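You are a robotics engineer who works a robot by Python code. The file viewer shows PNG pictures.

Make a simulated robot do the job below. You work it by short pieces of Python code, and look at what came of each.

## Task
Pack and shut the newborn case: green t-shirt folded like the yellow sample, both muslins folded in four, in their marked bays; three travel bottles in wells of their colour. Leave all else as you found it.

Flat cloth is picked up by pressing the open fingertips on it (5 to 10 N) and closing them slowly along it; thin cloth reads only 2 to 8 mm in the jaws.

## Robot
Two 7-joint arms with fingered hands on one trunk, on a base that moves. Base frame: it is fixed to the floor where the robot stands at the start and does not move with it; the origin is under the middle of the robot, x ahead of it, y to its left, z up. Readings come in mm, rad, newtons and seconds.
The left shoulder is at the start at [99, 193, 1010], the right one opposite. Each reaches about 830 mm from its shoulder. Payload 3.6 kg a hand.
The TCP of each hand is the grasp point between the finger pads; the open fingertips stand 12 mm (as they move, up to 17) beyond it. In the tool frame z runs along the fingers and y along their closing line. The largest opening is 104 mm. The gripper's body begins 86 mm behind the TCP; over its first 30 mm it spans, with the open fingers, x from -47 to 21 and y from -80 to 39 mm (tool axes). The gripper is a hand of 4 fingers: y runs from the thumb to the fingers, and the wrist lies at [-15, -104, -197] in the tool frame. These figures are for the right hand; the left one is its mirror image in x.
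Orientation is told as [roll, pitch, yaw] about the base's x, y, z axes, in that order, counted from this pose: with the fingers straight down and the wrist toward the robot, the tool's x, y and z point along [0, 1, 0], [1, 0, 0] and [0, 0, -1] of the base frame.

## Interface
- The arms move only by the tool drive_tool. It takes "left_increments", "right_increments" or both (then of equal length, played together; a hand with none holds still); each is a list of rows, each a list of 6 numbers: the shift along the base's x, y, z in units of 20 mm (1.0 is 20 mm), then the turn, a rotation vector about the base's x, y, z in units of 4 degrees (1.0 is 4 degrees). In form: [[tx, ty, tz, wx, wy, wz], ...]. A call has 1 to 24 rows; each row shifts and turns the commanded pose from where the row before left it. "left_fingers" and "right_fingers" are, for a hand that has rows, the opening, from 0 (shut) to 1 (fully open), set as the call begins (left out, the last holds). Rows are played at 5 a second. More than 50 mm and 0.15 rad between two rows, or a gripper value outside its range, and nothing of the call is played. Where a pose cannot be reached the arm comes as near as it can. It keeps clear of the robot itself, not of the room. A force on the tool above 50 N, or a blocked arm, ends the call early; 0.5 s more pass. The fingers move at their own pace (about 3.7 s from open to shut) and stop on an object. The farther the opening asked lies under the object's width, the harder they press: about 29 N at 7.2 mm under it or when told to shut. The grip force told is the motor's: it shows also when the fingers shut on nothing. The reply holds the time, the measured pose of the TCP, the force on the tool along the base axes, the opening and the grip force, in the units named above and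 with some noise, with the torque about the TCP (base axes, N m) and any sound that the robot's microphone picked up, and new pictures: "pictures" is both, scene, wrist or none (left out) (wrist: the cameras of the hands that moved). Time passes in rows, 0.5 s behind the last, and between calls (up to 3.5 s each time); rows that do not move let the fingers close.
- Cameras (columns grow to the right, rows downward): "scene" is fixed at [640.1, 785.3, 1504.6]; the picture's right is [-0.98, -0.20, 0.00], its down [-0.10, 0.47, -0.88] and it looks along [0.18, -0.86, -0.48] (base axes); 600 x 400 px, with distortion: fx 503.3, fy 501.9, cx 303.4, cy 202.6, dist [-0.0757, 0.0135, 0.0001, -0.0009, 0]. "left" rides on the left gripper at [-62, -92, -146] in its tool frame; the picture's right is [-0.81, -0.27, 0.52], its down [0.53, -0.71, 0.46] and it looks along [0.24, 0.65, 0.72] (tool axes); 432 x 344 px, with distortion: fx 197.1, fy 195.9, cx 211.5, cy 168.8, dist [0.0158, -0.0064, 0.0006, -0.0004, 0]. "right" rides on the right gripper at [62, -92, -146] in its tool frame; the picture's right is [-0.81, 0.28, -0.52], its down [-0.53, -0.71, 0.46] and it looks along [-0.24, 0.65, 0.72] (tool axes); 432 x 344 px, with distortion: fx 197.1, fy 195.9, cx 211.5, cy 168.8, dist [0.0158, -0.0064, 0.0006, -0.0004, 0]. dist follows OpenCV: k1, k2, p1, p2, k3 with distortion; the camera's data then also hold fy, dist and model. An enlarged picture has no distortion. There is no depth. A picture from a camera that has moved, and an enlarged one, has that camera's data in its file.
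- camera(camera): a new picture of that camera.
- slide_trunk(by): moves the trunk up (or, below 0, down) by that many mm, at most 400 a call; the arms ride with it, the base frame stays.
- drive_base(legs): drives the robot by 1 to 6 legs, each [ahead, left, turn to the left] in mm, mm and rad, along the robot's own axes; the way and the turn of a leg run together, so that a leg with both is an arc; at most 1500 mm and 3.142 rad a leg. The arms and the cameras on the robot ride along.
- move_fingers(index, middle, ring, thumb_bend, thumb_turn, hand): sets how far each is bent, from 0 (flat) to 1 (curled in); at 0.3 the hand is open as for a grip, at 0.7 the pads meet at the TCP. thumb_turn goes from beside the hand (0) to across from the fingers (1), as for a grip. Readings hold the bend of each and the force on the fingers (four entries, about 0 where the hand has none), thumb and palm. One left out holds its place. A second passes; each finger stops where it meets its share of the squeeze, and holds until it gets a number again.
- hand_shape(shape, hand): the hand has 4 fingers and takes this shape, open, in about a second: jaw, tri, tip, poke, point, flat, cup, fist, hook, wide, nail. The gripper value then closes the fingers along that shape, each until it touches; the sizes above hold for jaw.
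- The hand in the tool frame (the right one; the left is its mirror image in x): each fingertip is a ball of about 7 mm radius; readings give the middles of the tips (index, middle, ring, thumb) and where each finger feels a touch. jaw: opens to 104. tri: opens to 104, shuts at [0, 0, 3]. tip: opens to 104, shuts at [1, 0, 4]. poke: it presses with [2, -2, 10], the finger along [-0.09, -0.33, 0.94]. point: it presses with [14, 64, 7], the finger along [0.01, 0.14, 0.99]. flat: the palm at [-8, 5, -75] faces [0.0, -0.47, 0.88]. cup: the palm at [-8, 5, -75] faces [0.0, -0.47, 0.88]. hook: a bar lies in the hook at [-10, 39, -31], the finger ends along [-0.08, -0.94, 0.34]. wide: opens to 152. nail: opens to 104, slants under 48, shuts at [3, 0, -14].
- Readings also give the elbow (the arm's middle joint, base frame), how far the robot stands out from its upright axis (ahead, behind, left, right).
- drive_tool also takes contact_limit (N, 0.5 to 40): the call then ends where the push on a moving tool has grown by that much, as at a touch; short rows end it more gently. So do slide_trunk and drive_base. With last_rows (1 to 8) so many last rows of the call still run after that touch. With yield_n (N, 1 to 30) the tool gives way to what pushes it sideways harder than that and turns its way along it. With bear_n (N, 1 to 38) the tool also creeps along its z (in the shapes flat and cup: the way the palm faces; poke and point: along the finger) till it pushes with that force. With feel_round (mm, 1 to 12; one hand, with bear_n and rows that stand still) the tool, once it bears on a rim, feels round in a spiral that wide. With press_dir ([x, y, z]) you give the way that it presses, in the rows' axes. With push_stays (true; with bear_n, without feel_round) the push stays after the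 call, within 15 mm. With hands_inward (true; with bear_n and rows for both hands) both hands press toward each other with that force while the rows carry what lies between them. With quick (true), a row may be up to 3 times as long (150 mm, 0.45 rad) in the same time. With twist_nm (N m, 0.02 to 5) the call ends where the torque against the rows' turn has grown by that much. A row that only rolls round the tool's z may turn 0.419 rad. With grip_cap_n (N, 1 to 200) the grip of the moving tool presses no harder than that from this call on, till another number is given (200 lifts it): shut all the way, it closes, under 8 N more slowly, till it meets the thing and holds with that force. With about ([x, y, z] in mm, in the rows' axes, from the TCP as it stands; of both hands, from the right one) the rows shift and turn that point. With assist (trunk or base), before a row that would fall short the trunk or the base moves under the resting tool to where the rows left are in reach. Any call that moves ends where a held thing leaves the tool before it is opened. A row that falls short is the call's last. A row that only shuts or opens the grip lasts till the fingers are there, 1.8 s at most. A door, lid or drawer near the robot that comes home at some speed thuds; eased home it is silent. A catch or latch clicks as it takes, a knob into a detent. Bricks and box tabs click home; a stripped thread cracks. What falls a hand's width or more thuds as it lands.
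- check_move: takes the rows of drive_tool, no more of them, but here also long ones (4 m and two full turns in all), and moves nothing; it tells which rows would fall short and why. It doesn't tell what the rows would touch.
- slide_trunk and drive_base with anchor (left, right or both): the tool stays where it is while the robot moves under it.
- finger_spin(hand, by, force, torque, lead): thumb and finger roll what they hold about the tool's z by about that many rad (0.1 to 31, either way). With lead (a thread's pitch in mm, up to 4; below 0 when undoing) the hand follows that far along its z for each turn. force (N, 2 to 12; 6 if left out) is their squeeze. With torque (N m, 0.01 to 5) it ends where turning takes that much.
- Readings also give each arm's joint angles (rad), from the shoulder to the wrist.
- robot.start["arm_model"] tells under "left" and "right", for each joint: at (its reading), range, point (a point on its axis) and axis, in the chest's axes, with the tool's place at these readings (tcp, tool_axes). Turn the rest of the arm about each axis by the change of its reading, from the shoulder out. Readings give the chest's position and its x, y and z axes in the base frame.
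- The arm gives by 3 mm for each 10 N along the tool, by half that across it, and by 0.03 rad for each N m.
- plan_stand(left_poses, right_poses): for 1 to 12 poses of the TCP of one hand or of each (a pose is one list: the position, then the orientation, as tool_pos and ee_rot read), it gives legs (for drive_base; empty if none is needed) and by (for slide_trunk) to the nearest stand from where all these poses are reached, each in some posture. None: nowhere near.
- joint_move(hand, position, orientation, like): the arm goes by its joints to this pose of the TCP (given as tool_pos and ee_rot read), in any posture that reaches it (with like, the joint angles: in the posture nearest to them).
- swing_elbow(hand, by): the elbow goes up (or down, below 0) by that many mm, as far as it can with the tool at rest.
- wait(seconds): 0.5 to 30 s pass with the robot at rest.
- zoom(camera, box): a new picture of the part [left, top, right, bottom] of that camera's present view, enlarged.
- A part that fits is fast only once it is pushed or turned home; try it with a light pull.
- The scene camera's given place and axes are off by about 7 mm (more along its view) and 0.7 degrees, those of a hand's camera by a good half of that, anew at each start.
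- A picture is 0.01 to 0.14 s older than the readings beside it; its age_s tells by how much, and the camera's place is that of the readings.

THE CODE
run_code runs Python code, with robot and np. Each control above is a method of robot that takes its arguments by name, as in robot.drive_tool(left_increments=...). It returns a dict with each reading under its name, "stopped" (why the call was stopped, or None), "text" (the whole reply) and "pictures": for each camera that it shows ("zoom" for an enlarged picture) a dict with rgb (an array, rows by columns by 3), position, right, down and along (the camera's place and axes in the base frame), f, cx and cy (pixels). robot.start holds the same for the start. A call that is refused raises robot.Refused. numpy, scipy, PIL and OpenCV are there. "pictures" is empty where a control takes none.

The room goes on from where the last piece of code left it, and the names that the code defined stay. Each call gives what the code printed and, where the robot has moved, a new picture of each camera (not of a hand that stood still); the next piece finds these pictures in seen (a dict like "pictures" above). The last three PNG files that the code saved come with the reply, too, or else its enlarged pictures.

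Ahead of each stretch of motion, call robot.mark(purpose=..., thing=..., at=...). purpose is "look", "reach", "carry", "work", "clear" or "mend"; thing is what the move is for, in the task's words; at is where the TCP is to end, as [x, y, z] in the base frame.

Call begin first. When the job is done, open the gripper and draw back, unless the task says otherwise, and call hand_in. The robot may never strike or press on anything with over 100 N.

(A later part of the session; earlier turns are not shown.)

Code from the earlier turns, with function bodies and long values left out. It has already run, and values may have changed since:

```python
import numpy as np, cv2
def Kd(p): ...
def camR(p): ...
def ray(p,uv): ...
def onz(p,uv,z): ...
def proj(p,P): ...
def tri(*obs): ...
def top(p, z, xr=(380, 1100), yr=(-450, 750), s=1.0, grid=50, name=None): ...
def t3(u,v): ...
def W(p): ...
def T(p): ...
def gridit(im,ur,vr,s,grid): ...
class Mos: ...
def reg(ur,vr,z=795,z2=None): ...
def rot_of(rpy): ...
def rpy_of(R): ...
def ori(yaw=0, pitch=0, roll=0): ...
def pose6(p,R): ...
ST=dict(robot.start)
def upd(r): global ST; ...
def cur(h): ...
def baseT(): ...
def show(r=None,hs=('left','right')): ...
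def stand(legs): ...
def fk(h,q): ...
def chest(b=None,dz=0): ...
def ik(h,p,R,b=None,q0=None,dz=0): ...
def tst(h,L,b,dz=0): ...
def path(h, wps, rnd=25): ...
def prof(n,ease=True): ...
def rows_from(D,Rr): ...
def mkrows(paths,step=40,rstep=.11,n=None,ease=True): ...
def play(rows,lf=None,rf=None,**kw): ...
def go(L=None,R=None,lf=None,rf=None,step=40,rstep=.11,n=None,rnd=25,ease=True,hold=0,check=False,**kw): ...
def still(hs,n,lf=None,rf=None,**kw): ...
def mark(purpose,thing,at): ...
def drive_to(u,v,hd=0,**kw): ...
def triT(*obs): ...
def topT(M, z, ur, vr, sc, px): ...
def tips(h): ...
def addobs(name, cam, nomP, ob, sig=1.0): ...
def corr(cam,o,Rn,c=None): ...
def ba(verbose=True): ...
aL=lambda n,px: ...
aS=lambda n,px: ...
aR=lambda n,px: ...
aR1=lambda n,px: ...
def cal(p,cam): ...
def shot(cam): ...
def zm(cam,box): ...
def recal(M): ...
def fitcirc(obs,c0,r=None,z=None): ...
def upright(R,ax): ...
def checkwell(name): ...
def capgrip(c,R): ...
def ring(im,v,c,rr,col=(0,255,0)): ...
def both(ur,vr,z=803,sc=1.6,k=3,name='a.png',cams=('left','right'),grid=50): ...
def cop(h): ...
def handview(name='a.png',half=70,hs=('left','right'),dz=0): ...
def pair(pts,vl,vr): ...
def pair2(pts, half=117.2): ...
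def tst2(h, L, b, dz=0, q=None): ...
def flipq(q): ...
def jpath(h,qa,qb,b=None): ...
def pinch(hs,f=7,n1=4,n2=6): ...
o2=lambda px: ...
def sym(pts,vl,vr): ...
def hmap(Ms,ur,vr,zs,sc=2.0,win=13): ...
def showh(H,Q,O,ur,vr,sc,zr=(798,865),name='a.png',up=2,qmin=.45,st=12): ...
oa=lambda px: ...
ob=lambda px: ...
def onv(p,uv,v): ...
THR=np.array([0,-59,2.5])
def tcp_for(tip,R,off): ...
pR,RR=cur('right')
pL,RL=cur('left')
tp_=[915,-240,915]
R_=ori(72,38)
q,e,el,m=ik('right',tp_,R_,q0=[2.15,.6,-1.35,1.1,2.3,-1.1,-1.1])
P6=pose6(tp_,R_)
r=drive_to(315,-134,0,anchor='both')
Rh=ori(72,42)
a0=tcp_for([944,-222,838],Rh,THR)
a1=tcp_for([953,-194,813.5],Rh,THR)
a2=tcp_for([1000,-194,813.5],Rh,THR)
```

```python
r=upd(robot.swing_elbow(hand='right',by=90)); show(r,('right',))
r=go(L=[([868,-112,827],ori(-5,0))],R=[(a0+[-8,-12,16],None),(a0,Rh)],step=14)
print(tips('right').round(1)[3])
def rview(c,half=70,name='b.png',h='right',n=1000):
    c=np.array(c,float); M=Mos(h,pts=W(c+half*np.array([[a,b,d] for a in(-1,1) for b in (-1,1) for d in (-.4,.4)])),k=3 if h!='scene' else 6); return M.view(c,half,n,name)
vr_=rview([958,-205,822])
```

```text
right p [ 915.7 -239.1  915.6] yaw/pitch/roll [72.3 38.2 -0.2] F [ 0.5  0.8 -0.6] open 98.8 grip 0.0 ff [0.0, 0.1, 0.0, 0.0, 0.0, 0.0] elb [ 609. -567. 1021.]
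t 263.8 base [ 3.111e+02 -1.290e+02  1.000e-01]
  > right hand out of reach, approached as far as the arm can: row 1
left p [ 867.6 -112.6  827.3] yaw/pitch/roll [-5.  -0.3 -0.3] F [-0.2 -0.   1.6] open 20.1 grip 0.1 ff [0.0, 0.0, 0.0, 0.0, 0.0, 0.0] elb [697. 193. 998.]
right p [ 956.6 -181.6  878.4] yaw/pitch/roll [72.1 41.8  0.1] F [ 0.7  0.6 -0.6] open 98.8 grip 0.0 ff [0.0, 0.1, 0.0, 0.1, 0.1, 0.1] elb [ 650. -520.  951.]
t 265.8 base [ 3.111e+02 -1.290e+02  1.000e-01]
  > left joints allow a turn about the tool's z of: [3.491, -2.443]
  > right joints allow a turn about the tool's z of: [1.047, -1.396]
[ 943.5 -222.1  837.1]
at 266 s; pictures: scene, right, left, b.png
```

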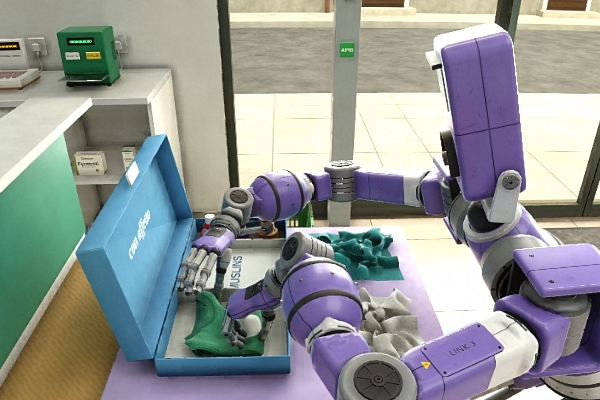

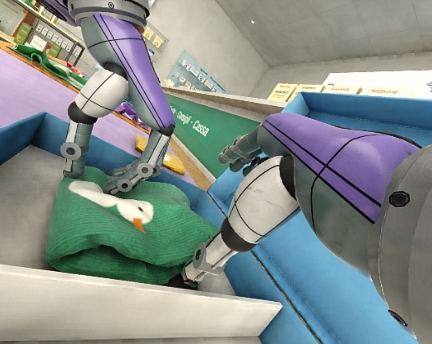

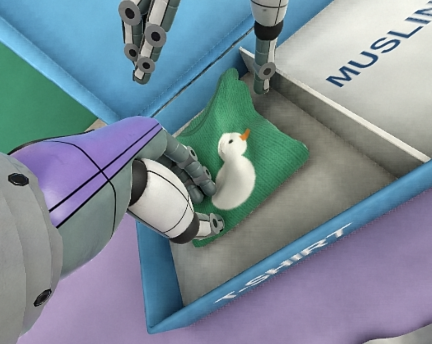

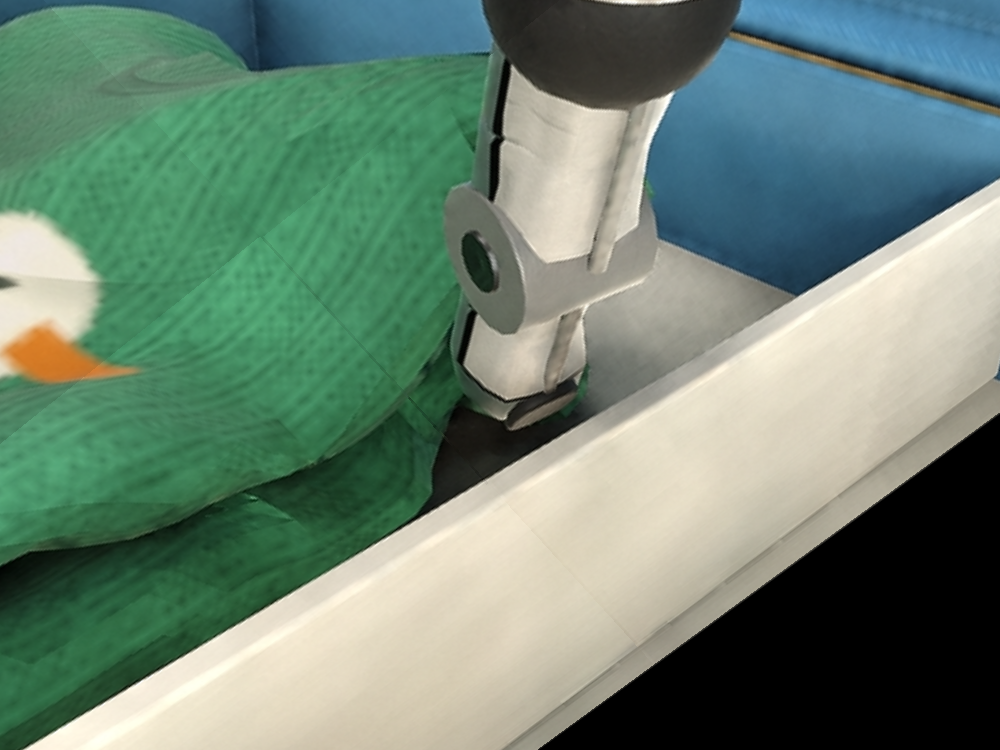

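```python
mark('mend','hem of the green t-shirt',tcp_for([1000,-192,814],Rh,THR))
Rw_=[(tcp_for([947,-211,817],Rh,THR),Rh),(tcp_for([952,-190,813.5],Rh,THR),Rh),(tcp_for([975,-188,813.5],Rh,THR),Rh),(tcp_for([1000,-190,815],Rh,THR),Rh)]
r=go(R=Rw_,step=7,rnd=6,contact_limit=5)
print(tips('right').round(1)[3])
vr_=rview([965,-195,822],90)
vs=rview([950,-140,830],100,'a.png','scene')
```

```text
right p [1013.1 -149.8  856.5] yaw/pitch/roll [72.1 41.8  0.1] F [ 0.3  0.5 -0.5] open 103.7 grip 0.1 ff [0.1, 0.0, 0.0, 0.0, 0.1, 0.1] elb [ 688. -445.  929.]
t 270.4 base [ 3.111e+02 -1.290e+02  1.000e-01]
  > right joints allow a turn about the tool's z of: [1.222, -0.349]
[ 999.5 -191.2  814.7]
at 270 s; pictures: scene, right, b.png, a.png
```

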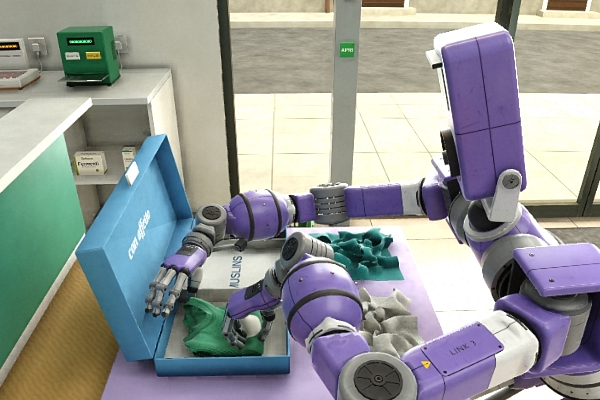

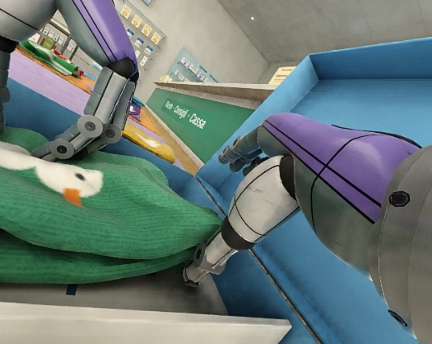

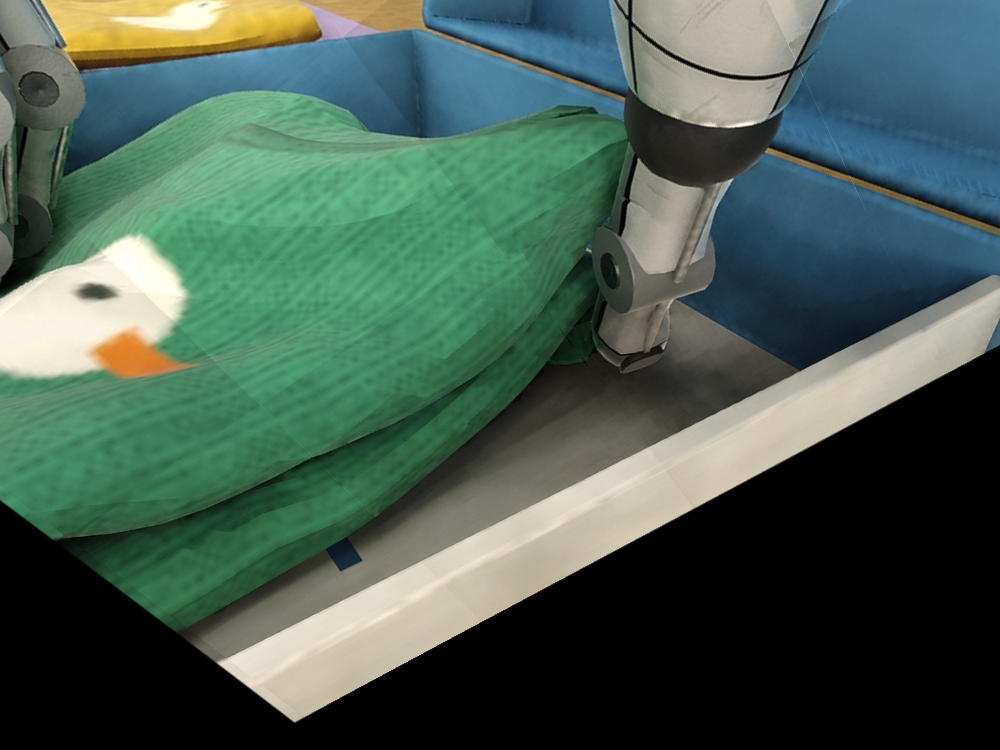

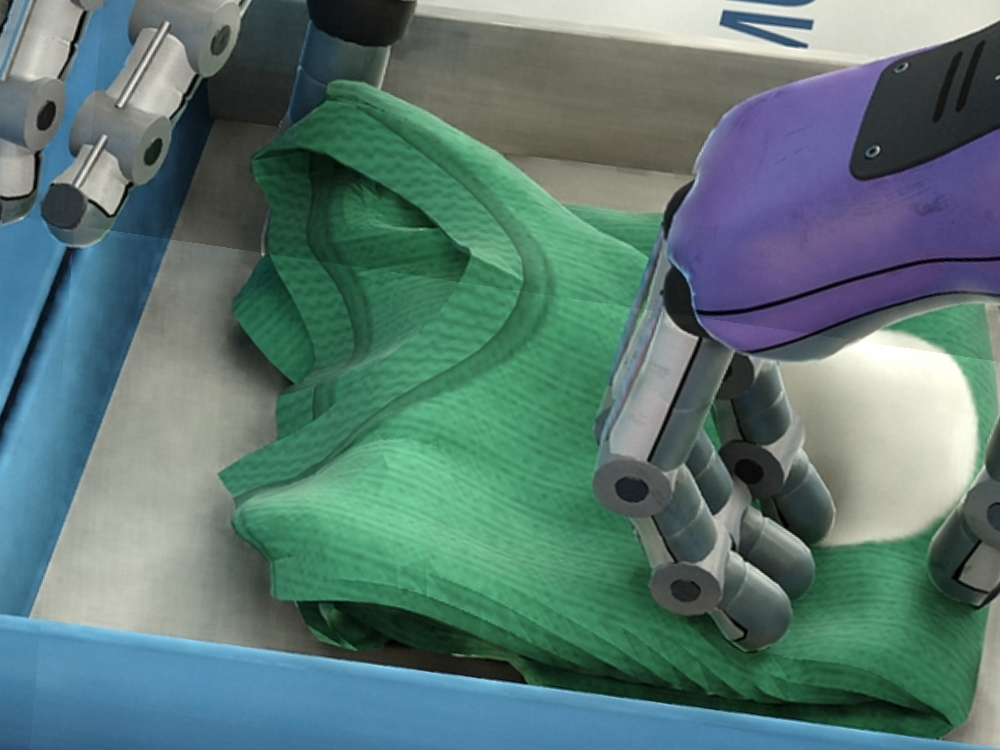

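```python
Rw_=[(tcp_for([997,-214,822],Rh,THR),Rh),(tcp_for([975,-245,872],Rh,THR),Rh),([935,-245,925],ori(55,25))]
r=go(R=Rw_,step=14,rnd=10)
vr_=rview([955,-175,825],100)
vs=rview([950,-140,830],100,'a.png','scene')
```

```text
right p [ 934.6 -245.   925.3] yaw/pitch/roll [55.1 25.5 -0.3] F [0.6 0.3 0.3] open 98.4 grip 0.1 ff [0.0, 0.0, 0.1, 0.1, 0.0, 0.1] elb [ 610. -566. 1018.]
t 273.3 base [ 3.111e+02 -1.290e+02  1.000e-01]
  > right joints allow a turn about the tool's z of: [0.175, -2.443]
at 273 s; pictures: scene, right, b.png, a.png
```

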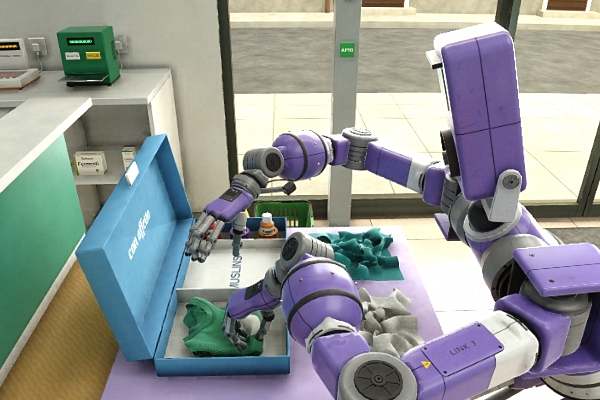

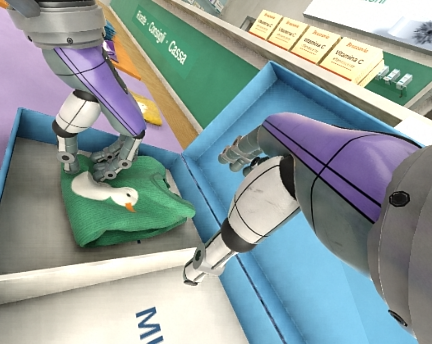

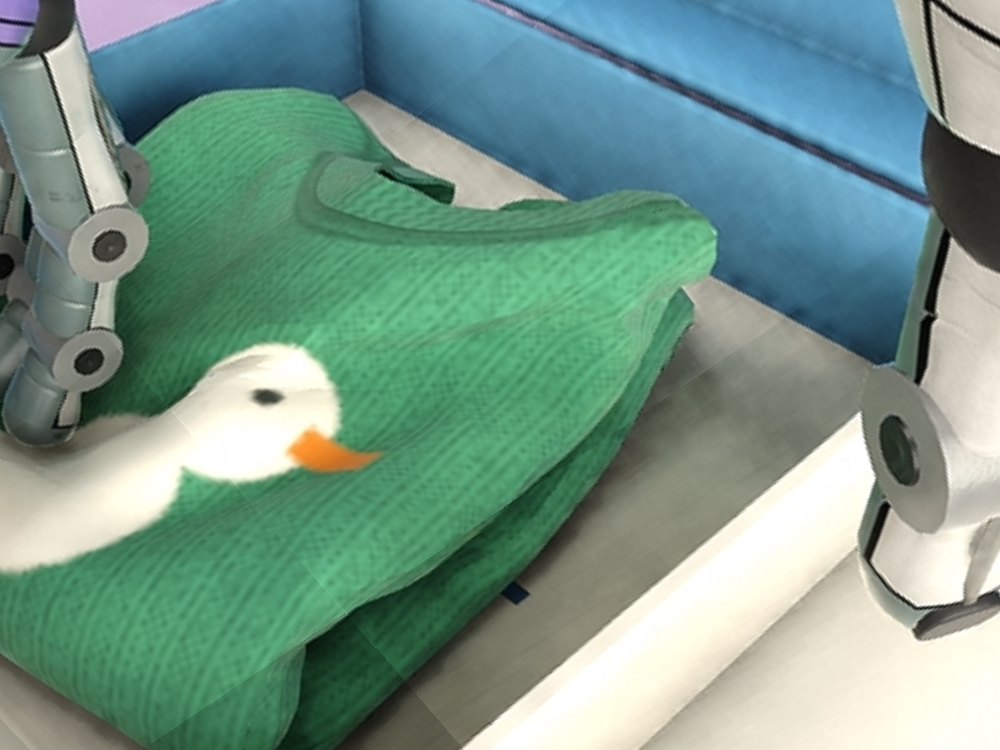

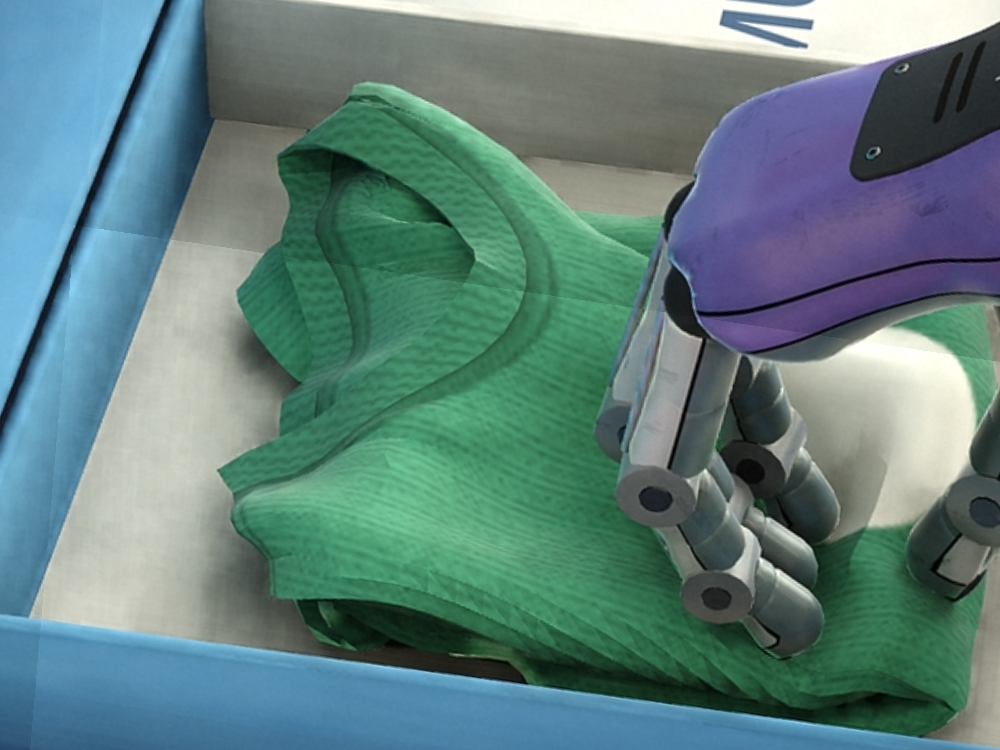

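```python
pL,RL=cur('left')
r=go(L=[(pL+[0,-18,0],RL)],step=8)
pL,RL=cur('left')
Lh=ori(-72,38); THL=np.array([0,-59,2.5])
b0=tcp_for([940,-62,868],Lh,THL)
mark('mend','hem of the green t-shirt',b0)
Lw=[(pL+[0,0,45],RL),([905,-70,915],ori(-45,18)),(b0,Lh)]
Rw_=[([900,-240,915],None),([868,-205,880],ori(8,0)),([868,-192,858],ori(8,0))]
go(L=Lw,R=Rw_,step=20,check=True)
tst2('left',[(list(b0),(-72,38)),(list(tcp_for([998,-108,814],Lh,THL)),(-72,38))],baseT())
```

```text
left p [ 867.6 -129.7  827. ] yaw/pitch/roll [-5.  -0.3 -0.2] F [-0.4  1.   0.8] open 17.5 grip 0.2 ff [0.1, 0.1, 0.0, 0.1, 0.1, 0.0] elb [704. 176. 998.]
t 274.3 base [ 3.111e+02 -1.290e+02  1.000e-01]
  > left joints allow a turn about the tool's z of: [2.967, -1.745]
17 rows: every row is in reach
left fingertips at the last pose, as now bent (base frame): [[954.0, 118.0, 913.0], [968.0, 127.0, 913.0], [979.0, 141.0, 913.0], [945.0, 142.0, 896.0]]
right fingertips at the last pose, as now bent (base frame): [[941.0, 55.0, 855.0], [947.0, 40.0, 854.0], [954.0, 25.0, 858.0], [833.0, 4.0, 856.0]]
l [np.float64(953.8913895156226), np.float64(-104.75330082072044), np.float64(906.2940539282306)] (-72, 38) err 0.0 worst 0 q [ 1.76  0.61 -0.86  1.42  1.99 -0.9  -0.85] elb [661. 224. 913.] marg 0.87 4
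l [np.float64(1011.8913895156226), np.float64(-150.75330082072043), np.float64(852.2940539282306)] (-72, 38) err 0.0 worst 0 q [ 1.79  0.34 -0.87  0.99  2.   -0.93 -1.11] elb [694. 147. 905.] marg 0.75 1
at 275 s; pictures: scene, left
```

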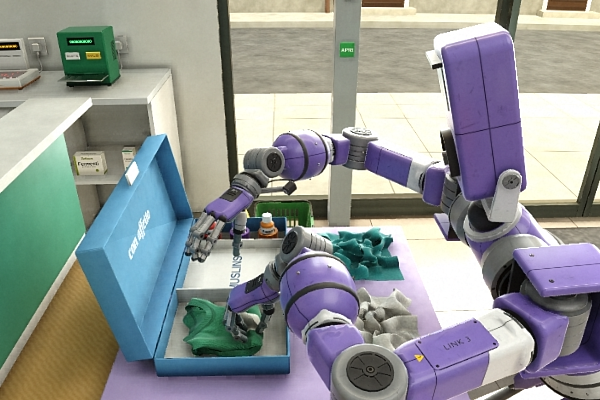

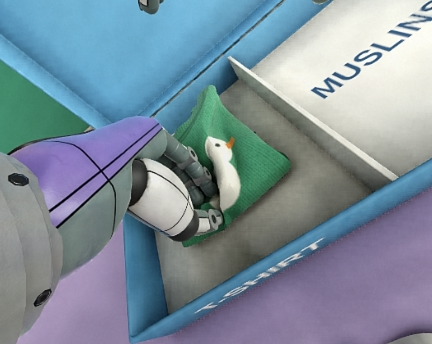

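```python
r=go(L=Lw,R=Rw_,step=20,lf=104,rf=22,hold=1)
vl_=rview([950,-105,822],80,'b.png','left')
vs=rview([950,-140,830],100,'a.png','scene')
print(tips('left').round(1))
```

```text
left p [ 953.8 -105.2  906.5] yaw/pitch/roll [-72.1  38.4   0.3] F [-0.3  0.2  0.3] open 103.7 grip 0.1 ff [0.1, 0.0, 0.0, 0.0, 0.0, 0.1] elb [660. 232. 925.]
right p [ 868.  -192.9  857.9] yaw/pitch/roll [ 8.2 -0.1  0.1] F [-0.1  0.7  0. ] open 21.3 grip 0.1 ff [0.0, 0.1, 0.1, 0.0, 0.0, 0.1] elb [ 669. -494. 1071.]
t 282.1 base [ 3.111e+02 -1.290e+02  1.000e-01]
  > left joints allow a turn about the tool's z of: [1.222, -0.349]
  > right joints allow a turn about the tool's z of: [2.443, -3.491]
[[ 961.5 -152.1  940.1]
 [ 978.8 -147.8  940.2]
 [ 994.9 -140.9  943.2]
 [ 938.6  -61.9  868.2]]
at 282 s; pictures: scene, right, left, b.png, a.png
```

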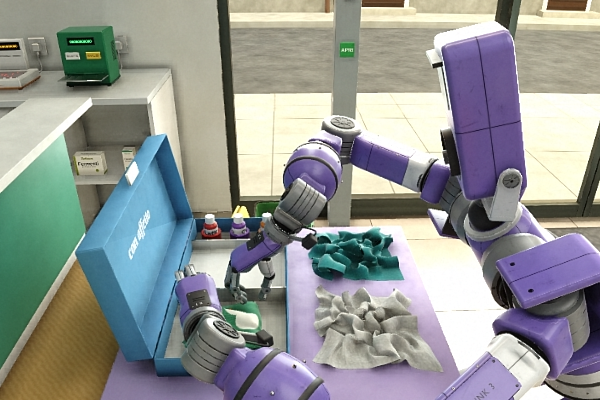

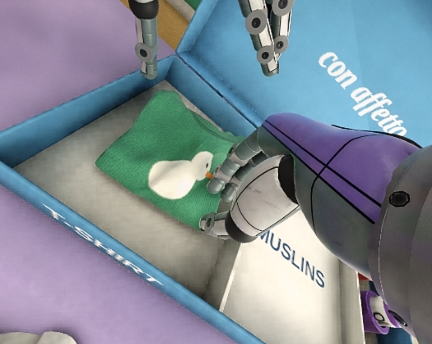

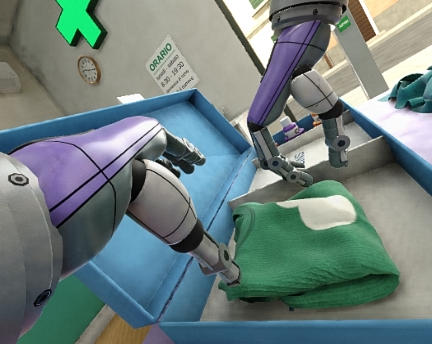

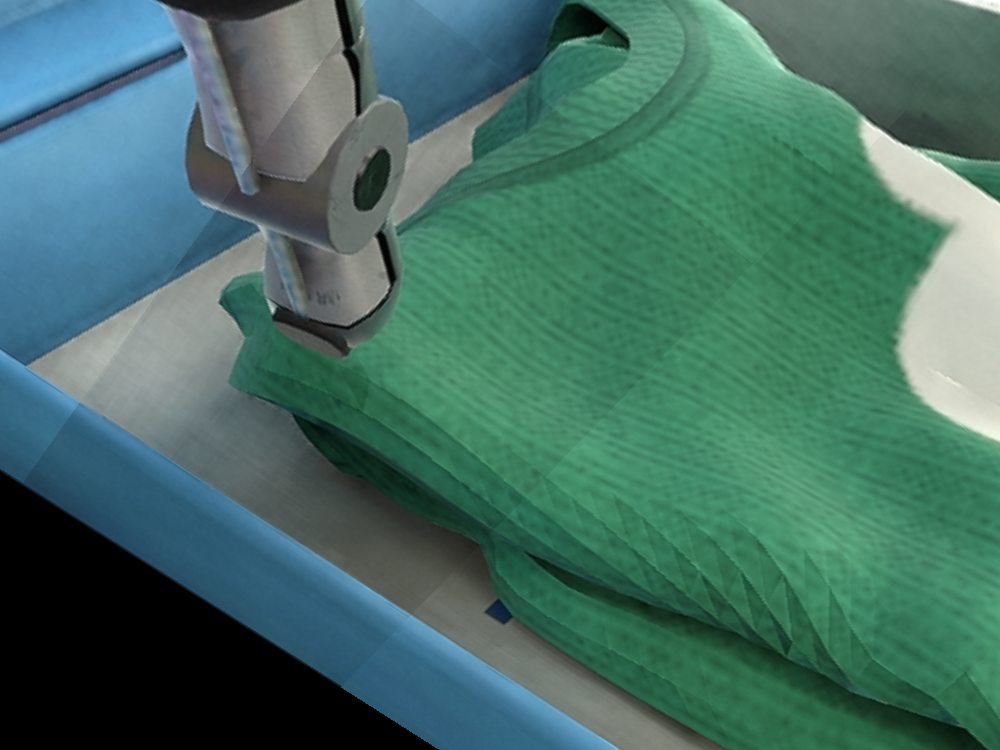

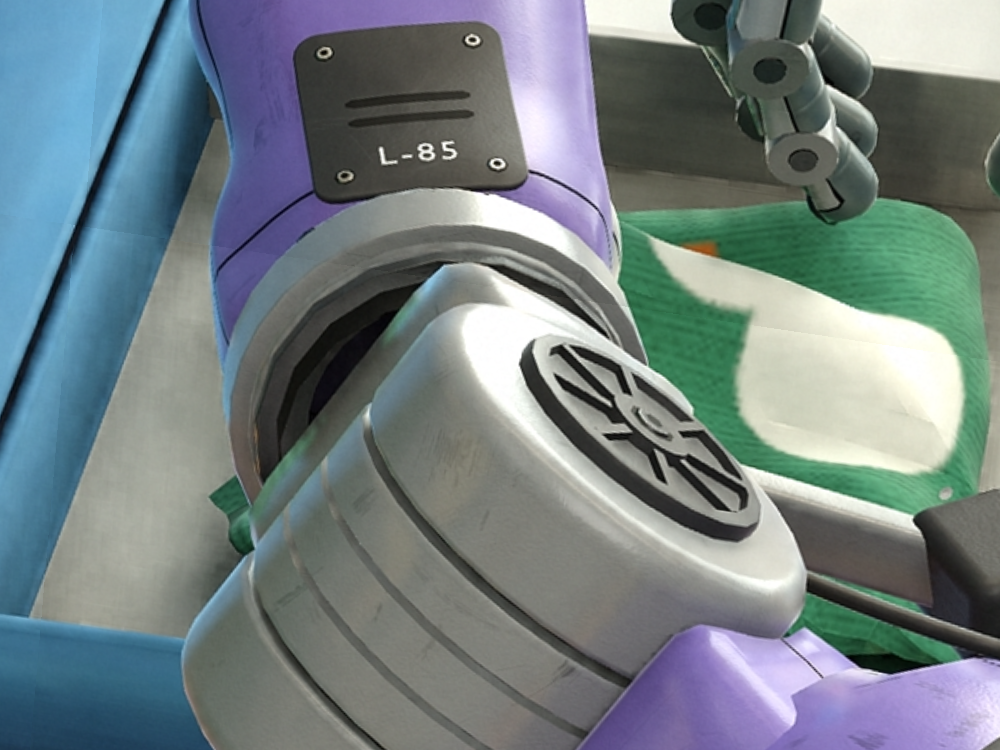

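```python
for n,uv,z in [('near foot',(510,612),807),('kink',(481,543),818),('curl',(345,470),810),('curl end',(420,505),815),('shoulder',(232,385),830)]: print(n,T(onz(vl_,uv,z)).round(1))
e=T(onz(vl_,(510,612),807))[1]; print('edge',e)
Lw=[(tcp_for([941,e+16,835],Lh,THL),Lh),(tcp_for([943,e+8,815],Lh,THL),Lh)]
Rw_=[([868,-186,845],None),([868,-186,826],ori(8,0))]
r=go(L=Lw,R=Rw_,step=10,rnd=8,contact_limit=6)
print(tips('left').round(1)[3])
vl_=rview([950,-105,818],60,'b.png','left')
```

```text
near foot [925.8 -77.3 807. ]
kink [931.1 -77.3 818. ]
curl [963.5 -82.1 810. ]
curl end [945.2 -79.9 815. ]
shoulder [973.5 -70.2 830. ]
edge -77.3400003969137
left p [ 957.5 -112.5  852.5] yaw/pitch/roll [-72.   37.7   0.1] F [-0.3  0.1  0.6] open 103.7 grip 0.1 ff [0.1, 0.0, 0.1, 0.0, 0.1, 0.0] elb [657. 223. 902.]
right p [ 867.9 -185.4  826.4] yaw/pitch/roll [ 8.2 -0.   0.1] F [ 0.1 -0.1  1.4] open 21.3 grip 0.1 ff [0.1, 0.1, 0.0, 0.0, 0.0, 0.0] elb [ 675. -488. 1057.]
t 284.8 base [ 3.111e+02 -1.290e+02  1.000e-01]
  > left joints allow a turn about the tool's z of: [1.222, -0.349]
  > right joints allow a turn about the tool's z of: [2.443, -3.665]
[942.1 -68.7 814.7]
at 285 s; pictures: scene, right, left, b.png
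```

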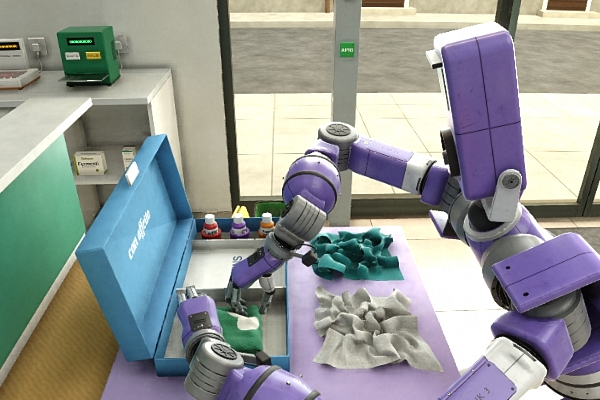

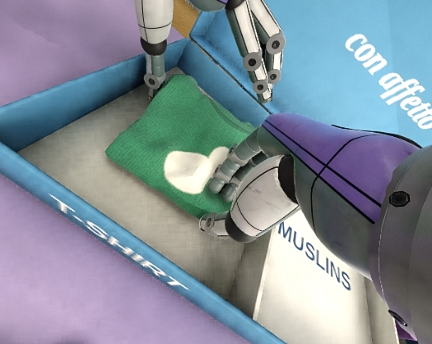

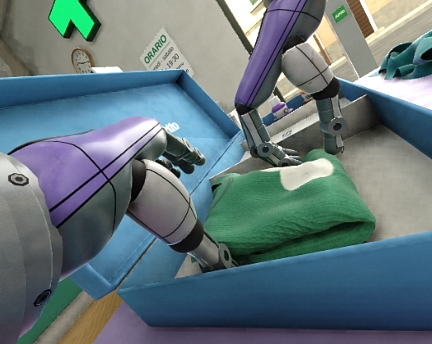

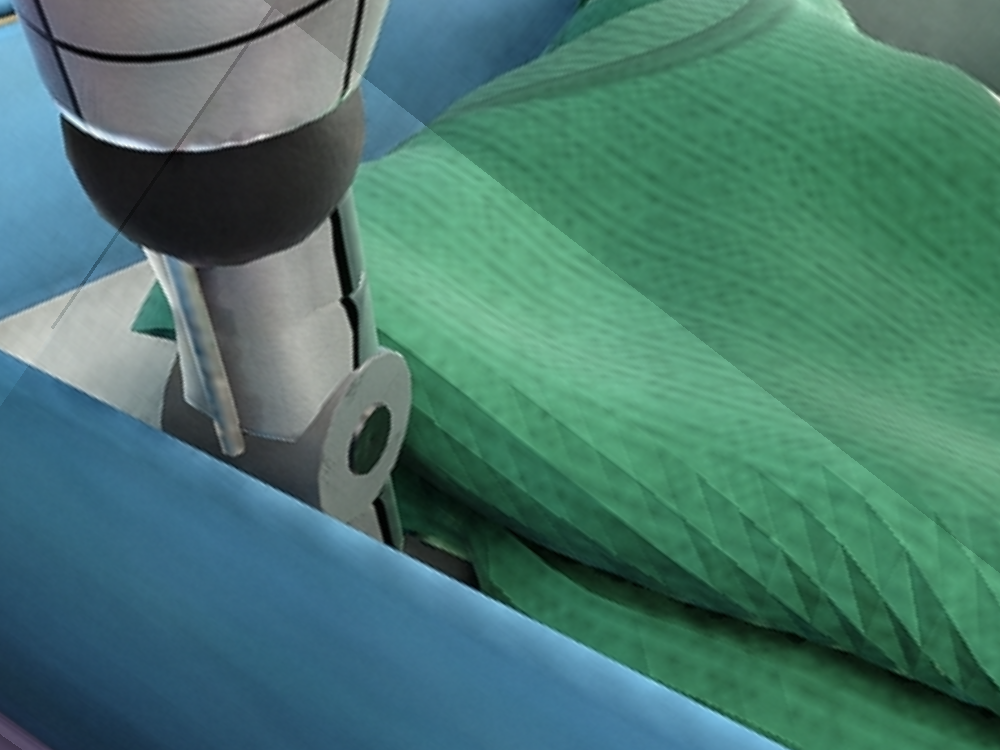

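```python
import inspect
print(cur('left'),cur('right'),baseT())
print(tips('left'))
handview('hv.png',110,('left',),0) if False else None
m=Mos('left',pts=reg((880,1060),(-160,-20),805,860),k=3)
m.view([960,-90,825],110,800,'a.png')
m2=Mos('scene',pts=reg((800,1060),(-260,-20),805,860),k=5)
m2.view([930,-140,825],150,800,'b.png')
```

```text
(array([ 957.48380705, -112.4827508 ,  852.5       ]), array([[ 0.84457716,  0.42282537,  0.32849374],
       [ 0.53543153, -0.66876219, -0.51581994],
       [ 0.00158243,  0.61153564, -0.7912153 ]])) (array([ 867.89401635, -185.4138786 ,  826.4       ]), array([[-3.82960661e-01,  9.23764334e-01, -7.65922344e-04],
       [ 9.23762487e-01,  3.82961427e-01,  1.84752744e-03],
       [ 1.99999867e-03,  0.00000000e+00, -9.99998000e-01]])) [ 3.11067591e+02 -1.29031329e+02  8.12406578e-02]
[[ 965.47373993 -159.69911571  885.55912669]
 [ 982.69768273 -155.42527068  885.56569915]
 [ 998.85095208 -148.53048202  888.5713236 ]
 [ 942.10090249  -68.69725262  814.74160496]]
at 285 s; pictures: a.png, b.png
```

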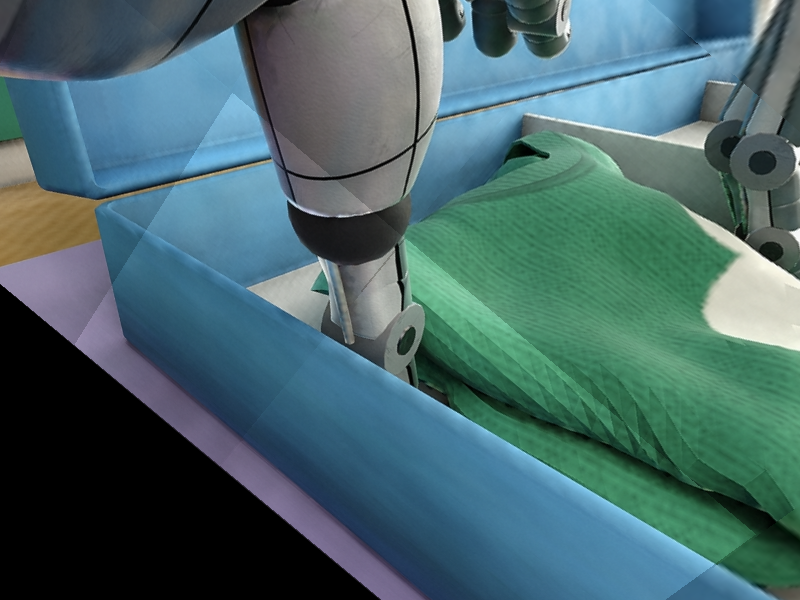

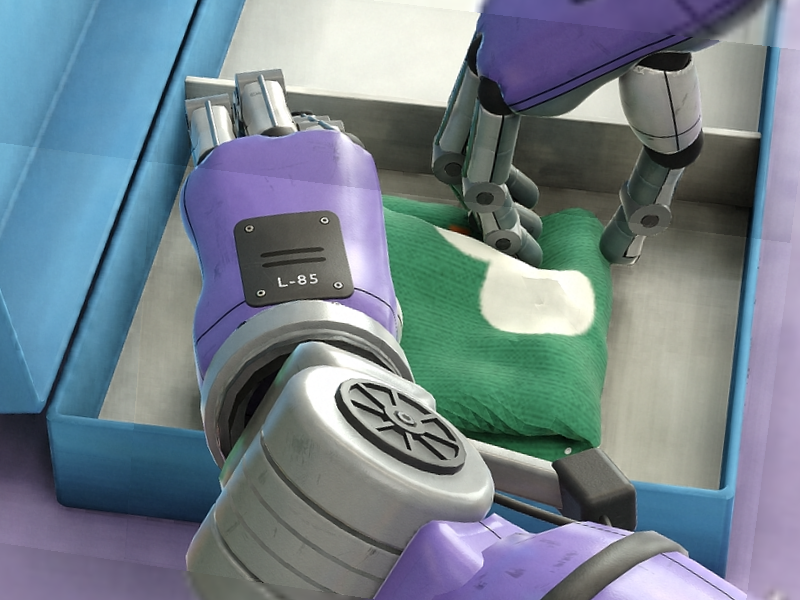

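```python
mark('mend','green t-shirt',tcp_for([995,-91,815],Lh,THL))
pth=[(tcp_for(p,Lh,THL),Lh) for p in ([946,-92,813.5],[972,-93,813.5],[995,-91,815])]
go(L=pth,step=7,rnd=6,check=True)
r=go(L=pth,step=7,rnd=6,contact_limit=5)
print(tips('left'))
m=Mos('left',pts=reg((880,1060),(-160,-20),805,860),k=3)
m.view([960,-110,825],110,800,'a.png')
m2=Mos('right',pts=reg((850,1060),(-260,-20),805,860),k=3)
m2.view([960,-140,825],120,800,'b.png')
```

```text
12 rows: every row is in reach
left fingertips at the last pose, as now bent (base frame): [[1031.0, 77.0, 887.0], [1046.0, 84.0, 887.0], [1059.0, 96.0, 890.0], [985.0, 158.0, 815.0]]
left p [1008.3 -133.5  854.2] yaw/pitch/roll [-71.9  38.2  -0.1] F [-0.2 -0.   0.4] open 97.7 grip 0.1 ff [0.0, 0.0, 0.0, 0.0, 0.1, 0.0] elb [691. 168. 914.]
t 288.3 base [ 3.111e+02 -1.290e+02  1.000e-01]
  > left joints allow a turn about the tool's z of: [0.349, -0.524]
[[1016.2468697  -180.3805304   887.70614775]
 [1033.47277501 -176.114764    887.66842277]
 [1049.62984223 -169.19908609  890.60484542]
 [ 993.94633089  -90.34295027  817.52224551]]
at 292 s; pictures: scene, left, a.png, b.png
```

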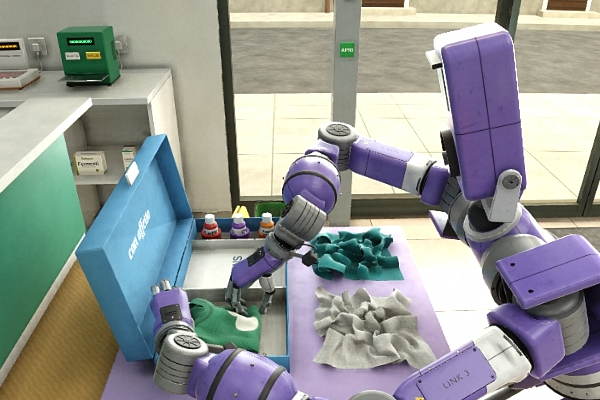

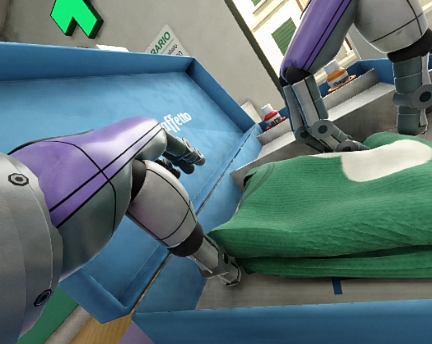

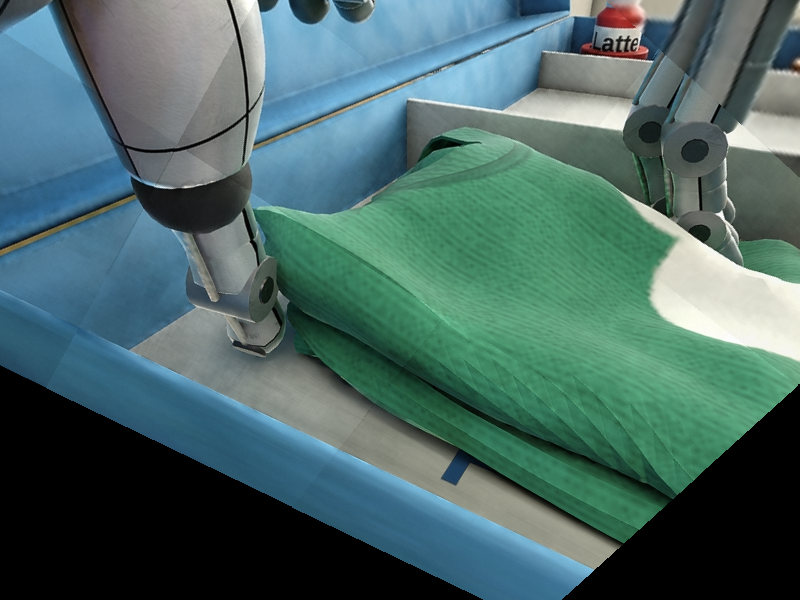

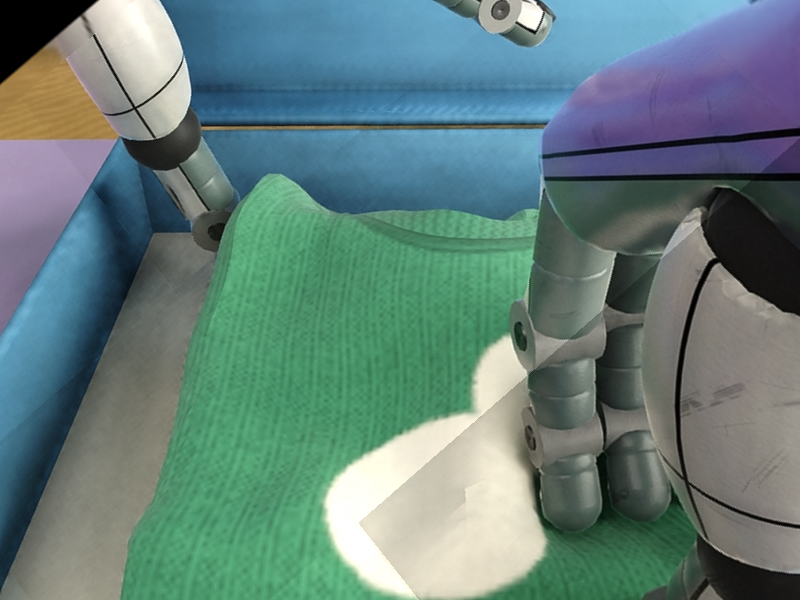

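```python
mark('clear','green t-shirt',[955,-115,905])
pth=[(tcp_for([993,-80,835],Lh,THL),Lh),(tcp_for([975,-75,872],Lh,THL),ori(-66,30)),([955,-110,915],ori(-50,15))]
go(L=pth,step=25,rnd=15,check=True)
r=go(L=pth,step=25,rnd=15)
both((820,1050),(-270,-30),z=830,sc=2.6,k=3,name='a.png')
m2=Mos('scene',pts=reg((800,1060),(-260,-20),805,860),k=5)
m2.view([930,-140,825],150,800,'b.png')
```

```text
8 rows: every row is in reach
left fingertips at the last pose, as now bent (base frame): [[996.0, 91.0, 926.0], [1006.0, 104.0, 925.0], [1016.0, 119.0, 929.0], [907.0, 163.0, 898.0]]
left p [ 955.6 -109.4  914.7] yaw/pitch/roll [-49.8  15.    0.1] F [0.2 0.4 0.6] open 97.7 grip 0.0 ff [0.0, 0.0, 0.0, 0.1, 0.0, 0.0] elb [ 678.  228. 1024.]
t 294.3 base [ 3.111e+02 -1.290e+02  1.000e-01]
  > left joints allow a turn about the tool's z of: [1.396, -2.793]
at 298 s; pictures: scene, left, a.png, b.png
```

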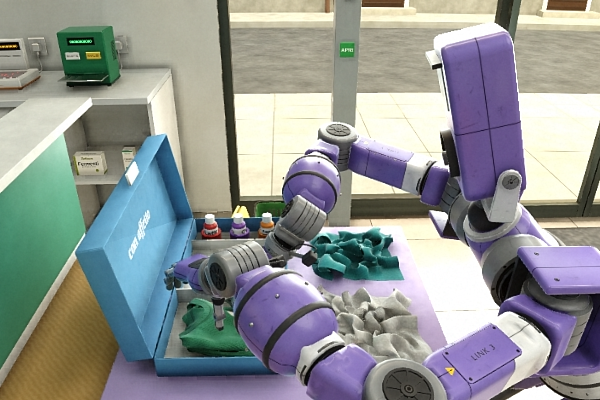

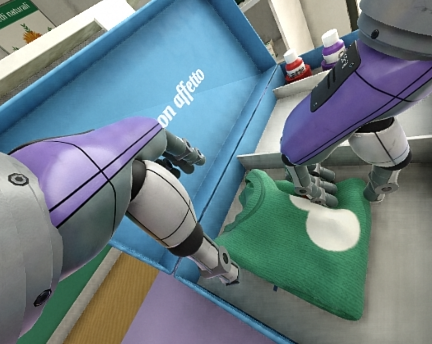

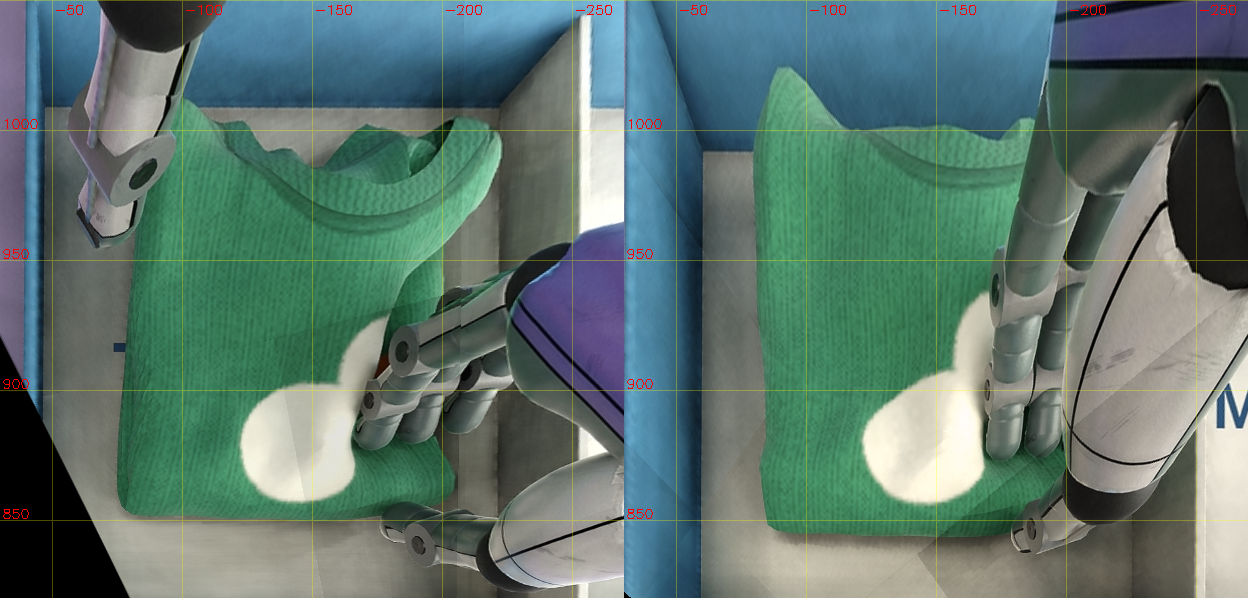

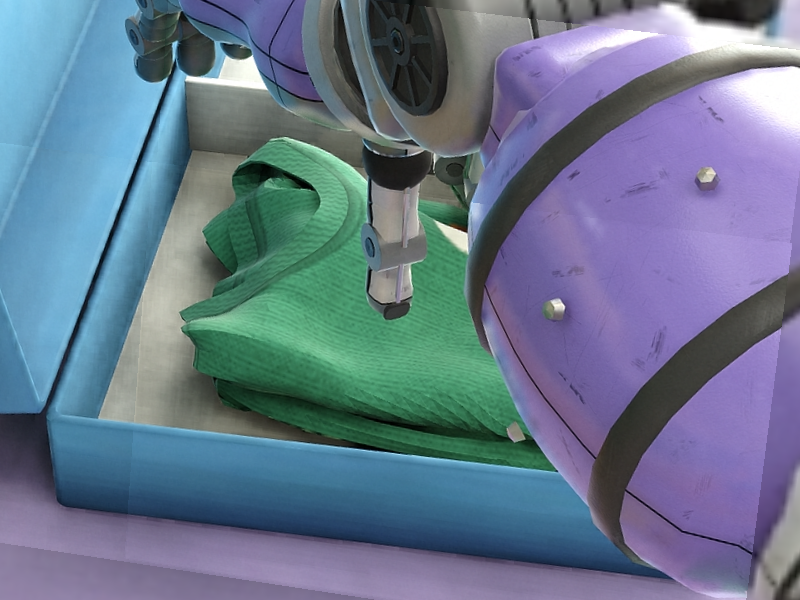

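```python
ML=Mos('left',pts=reg((820,1050),(-260,-40),805,870),k=3)
MR=Mos('right',pts=reg((820,1050),(-260,-40),805,870),k=3)
MS=Mos('scene',pts=reg((820,1050),(-260,-40),805,870),k=5)
H,Q,O=hmap([ML,MS],(830,1030),(-245,-55),np.arange(800,880,1.5),sc=2.0)
showh(H,Q,O,(830,1030),(-245,-55),2.0,zr=(800,875),name='a.png')
ML.view([975,-175,840],70,800,'b.png')
```

```text
at 304 s; pictures: a.png, b.png
```

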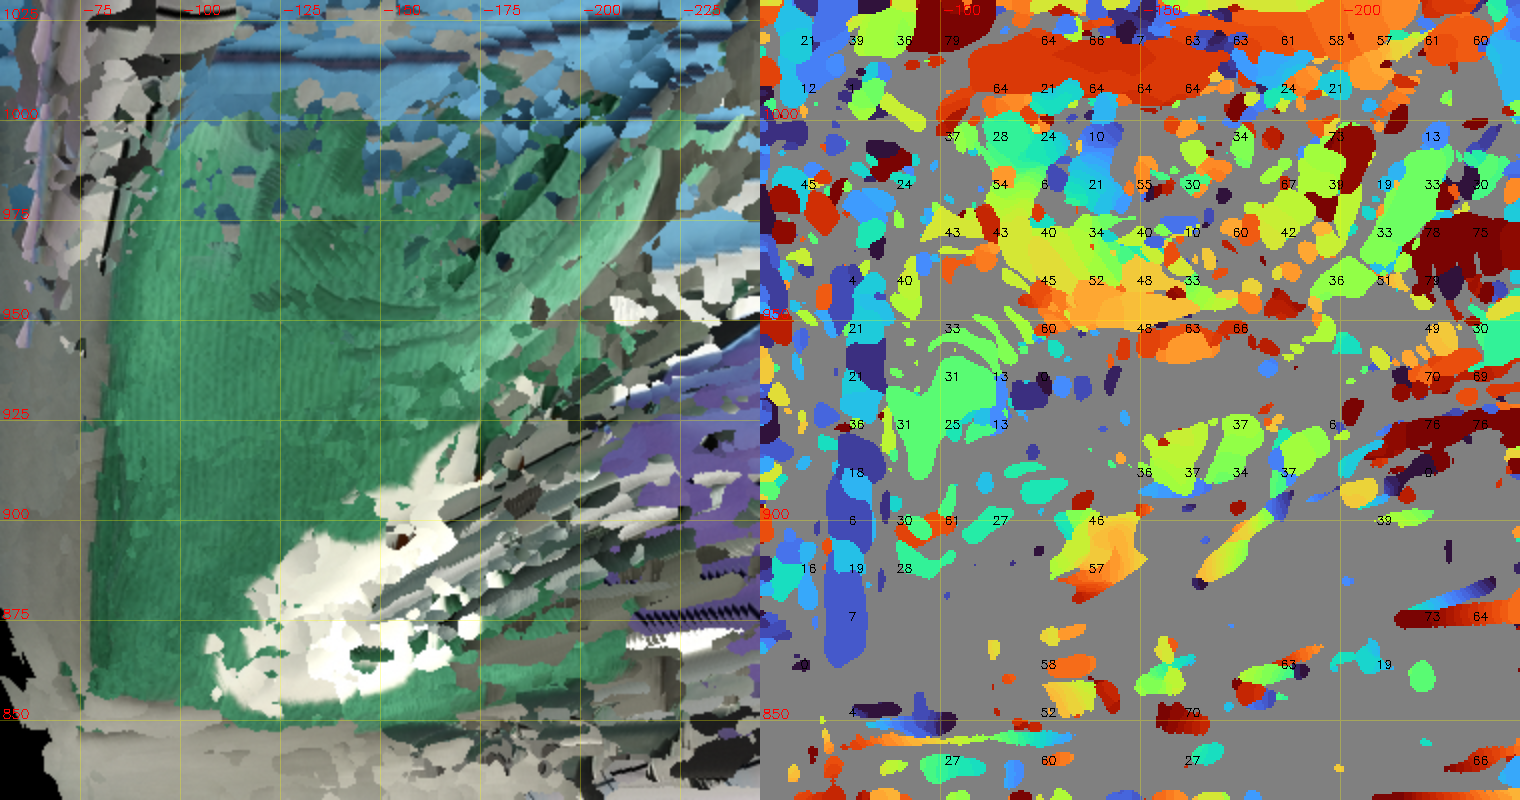

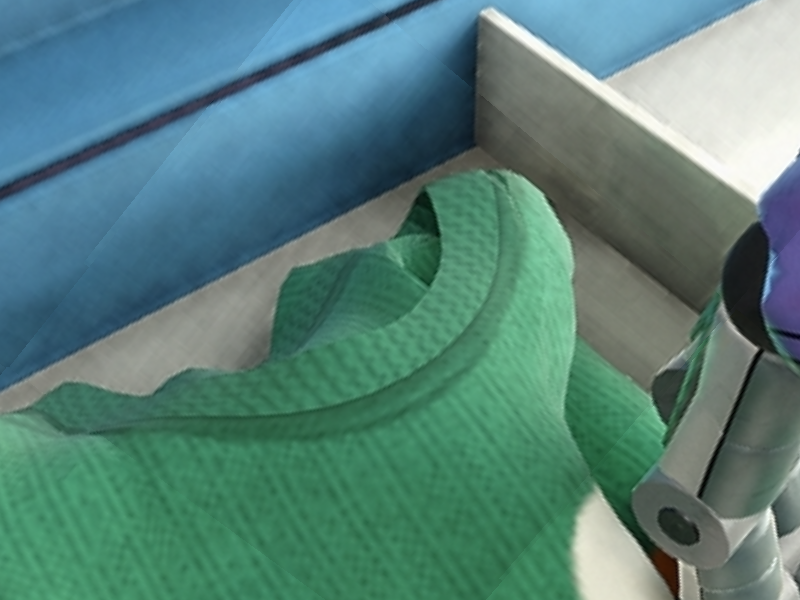

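```python
Lp=ori(-84,4)
mark('work','green t-shirt',[967,-146,828])
pth=[([964,-143,885],Lp),([966,-145,862],Lp)]
go(L=pth+[([967,-146,828],Lp)],step=25,rnd=10,check=True)
```

```text
10 rows: every row is in reach
left fingertips at the last pose, as now bent (base frame): [[987.0, 40.0, 829.0], [1004.0, 45.0, 827.0], [1019.0, 51.0, 831.0], [953.0, 152.0, 823.0]]
at 305 s; pictures: scene
```

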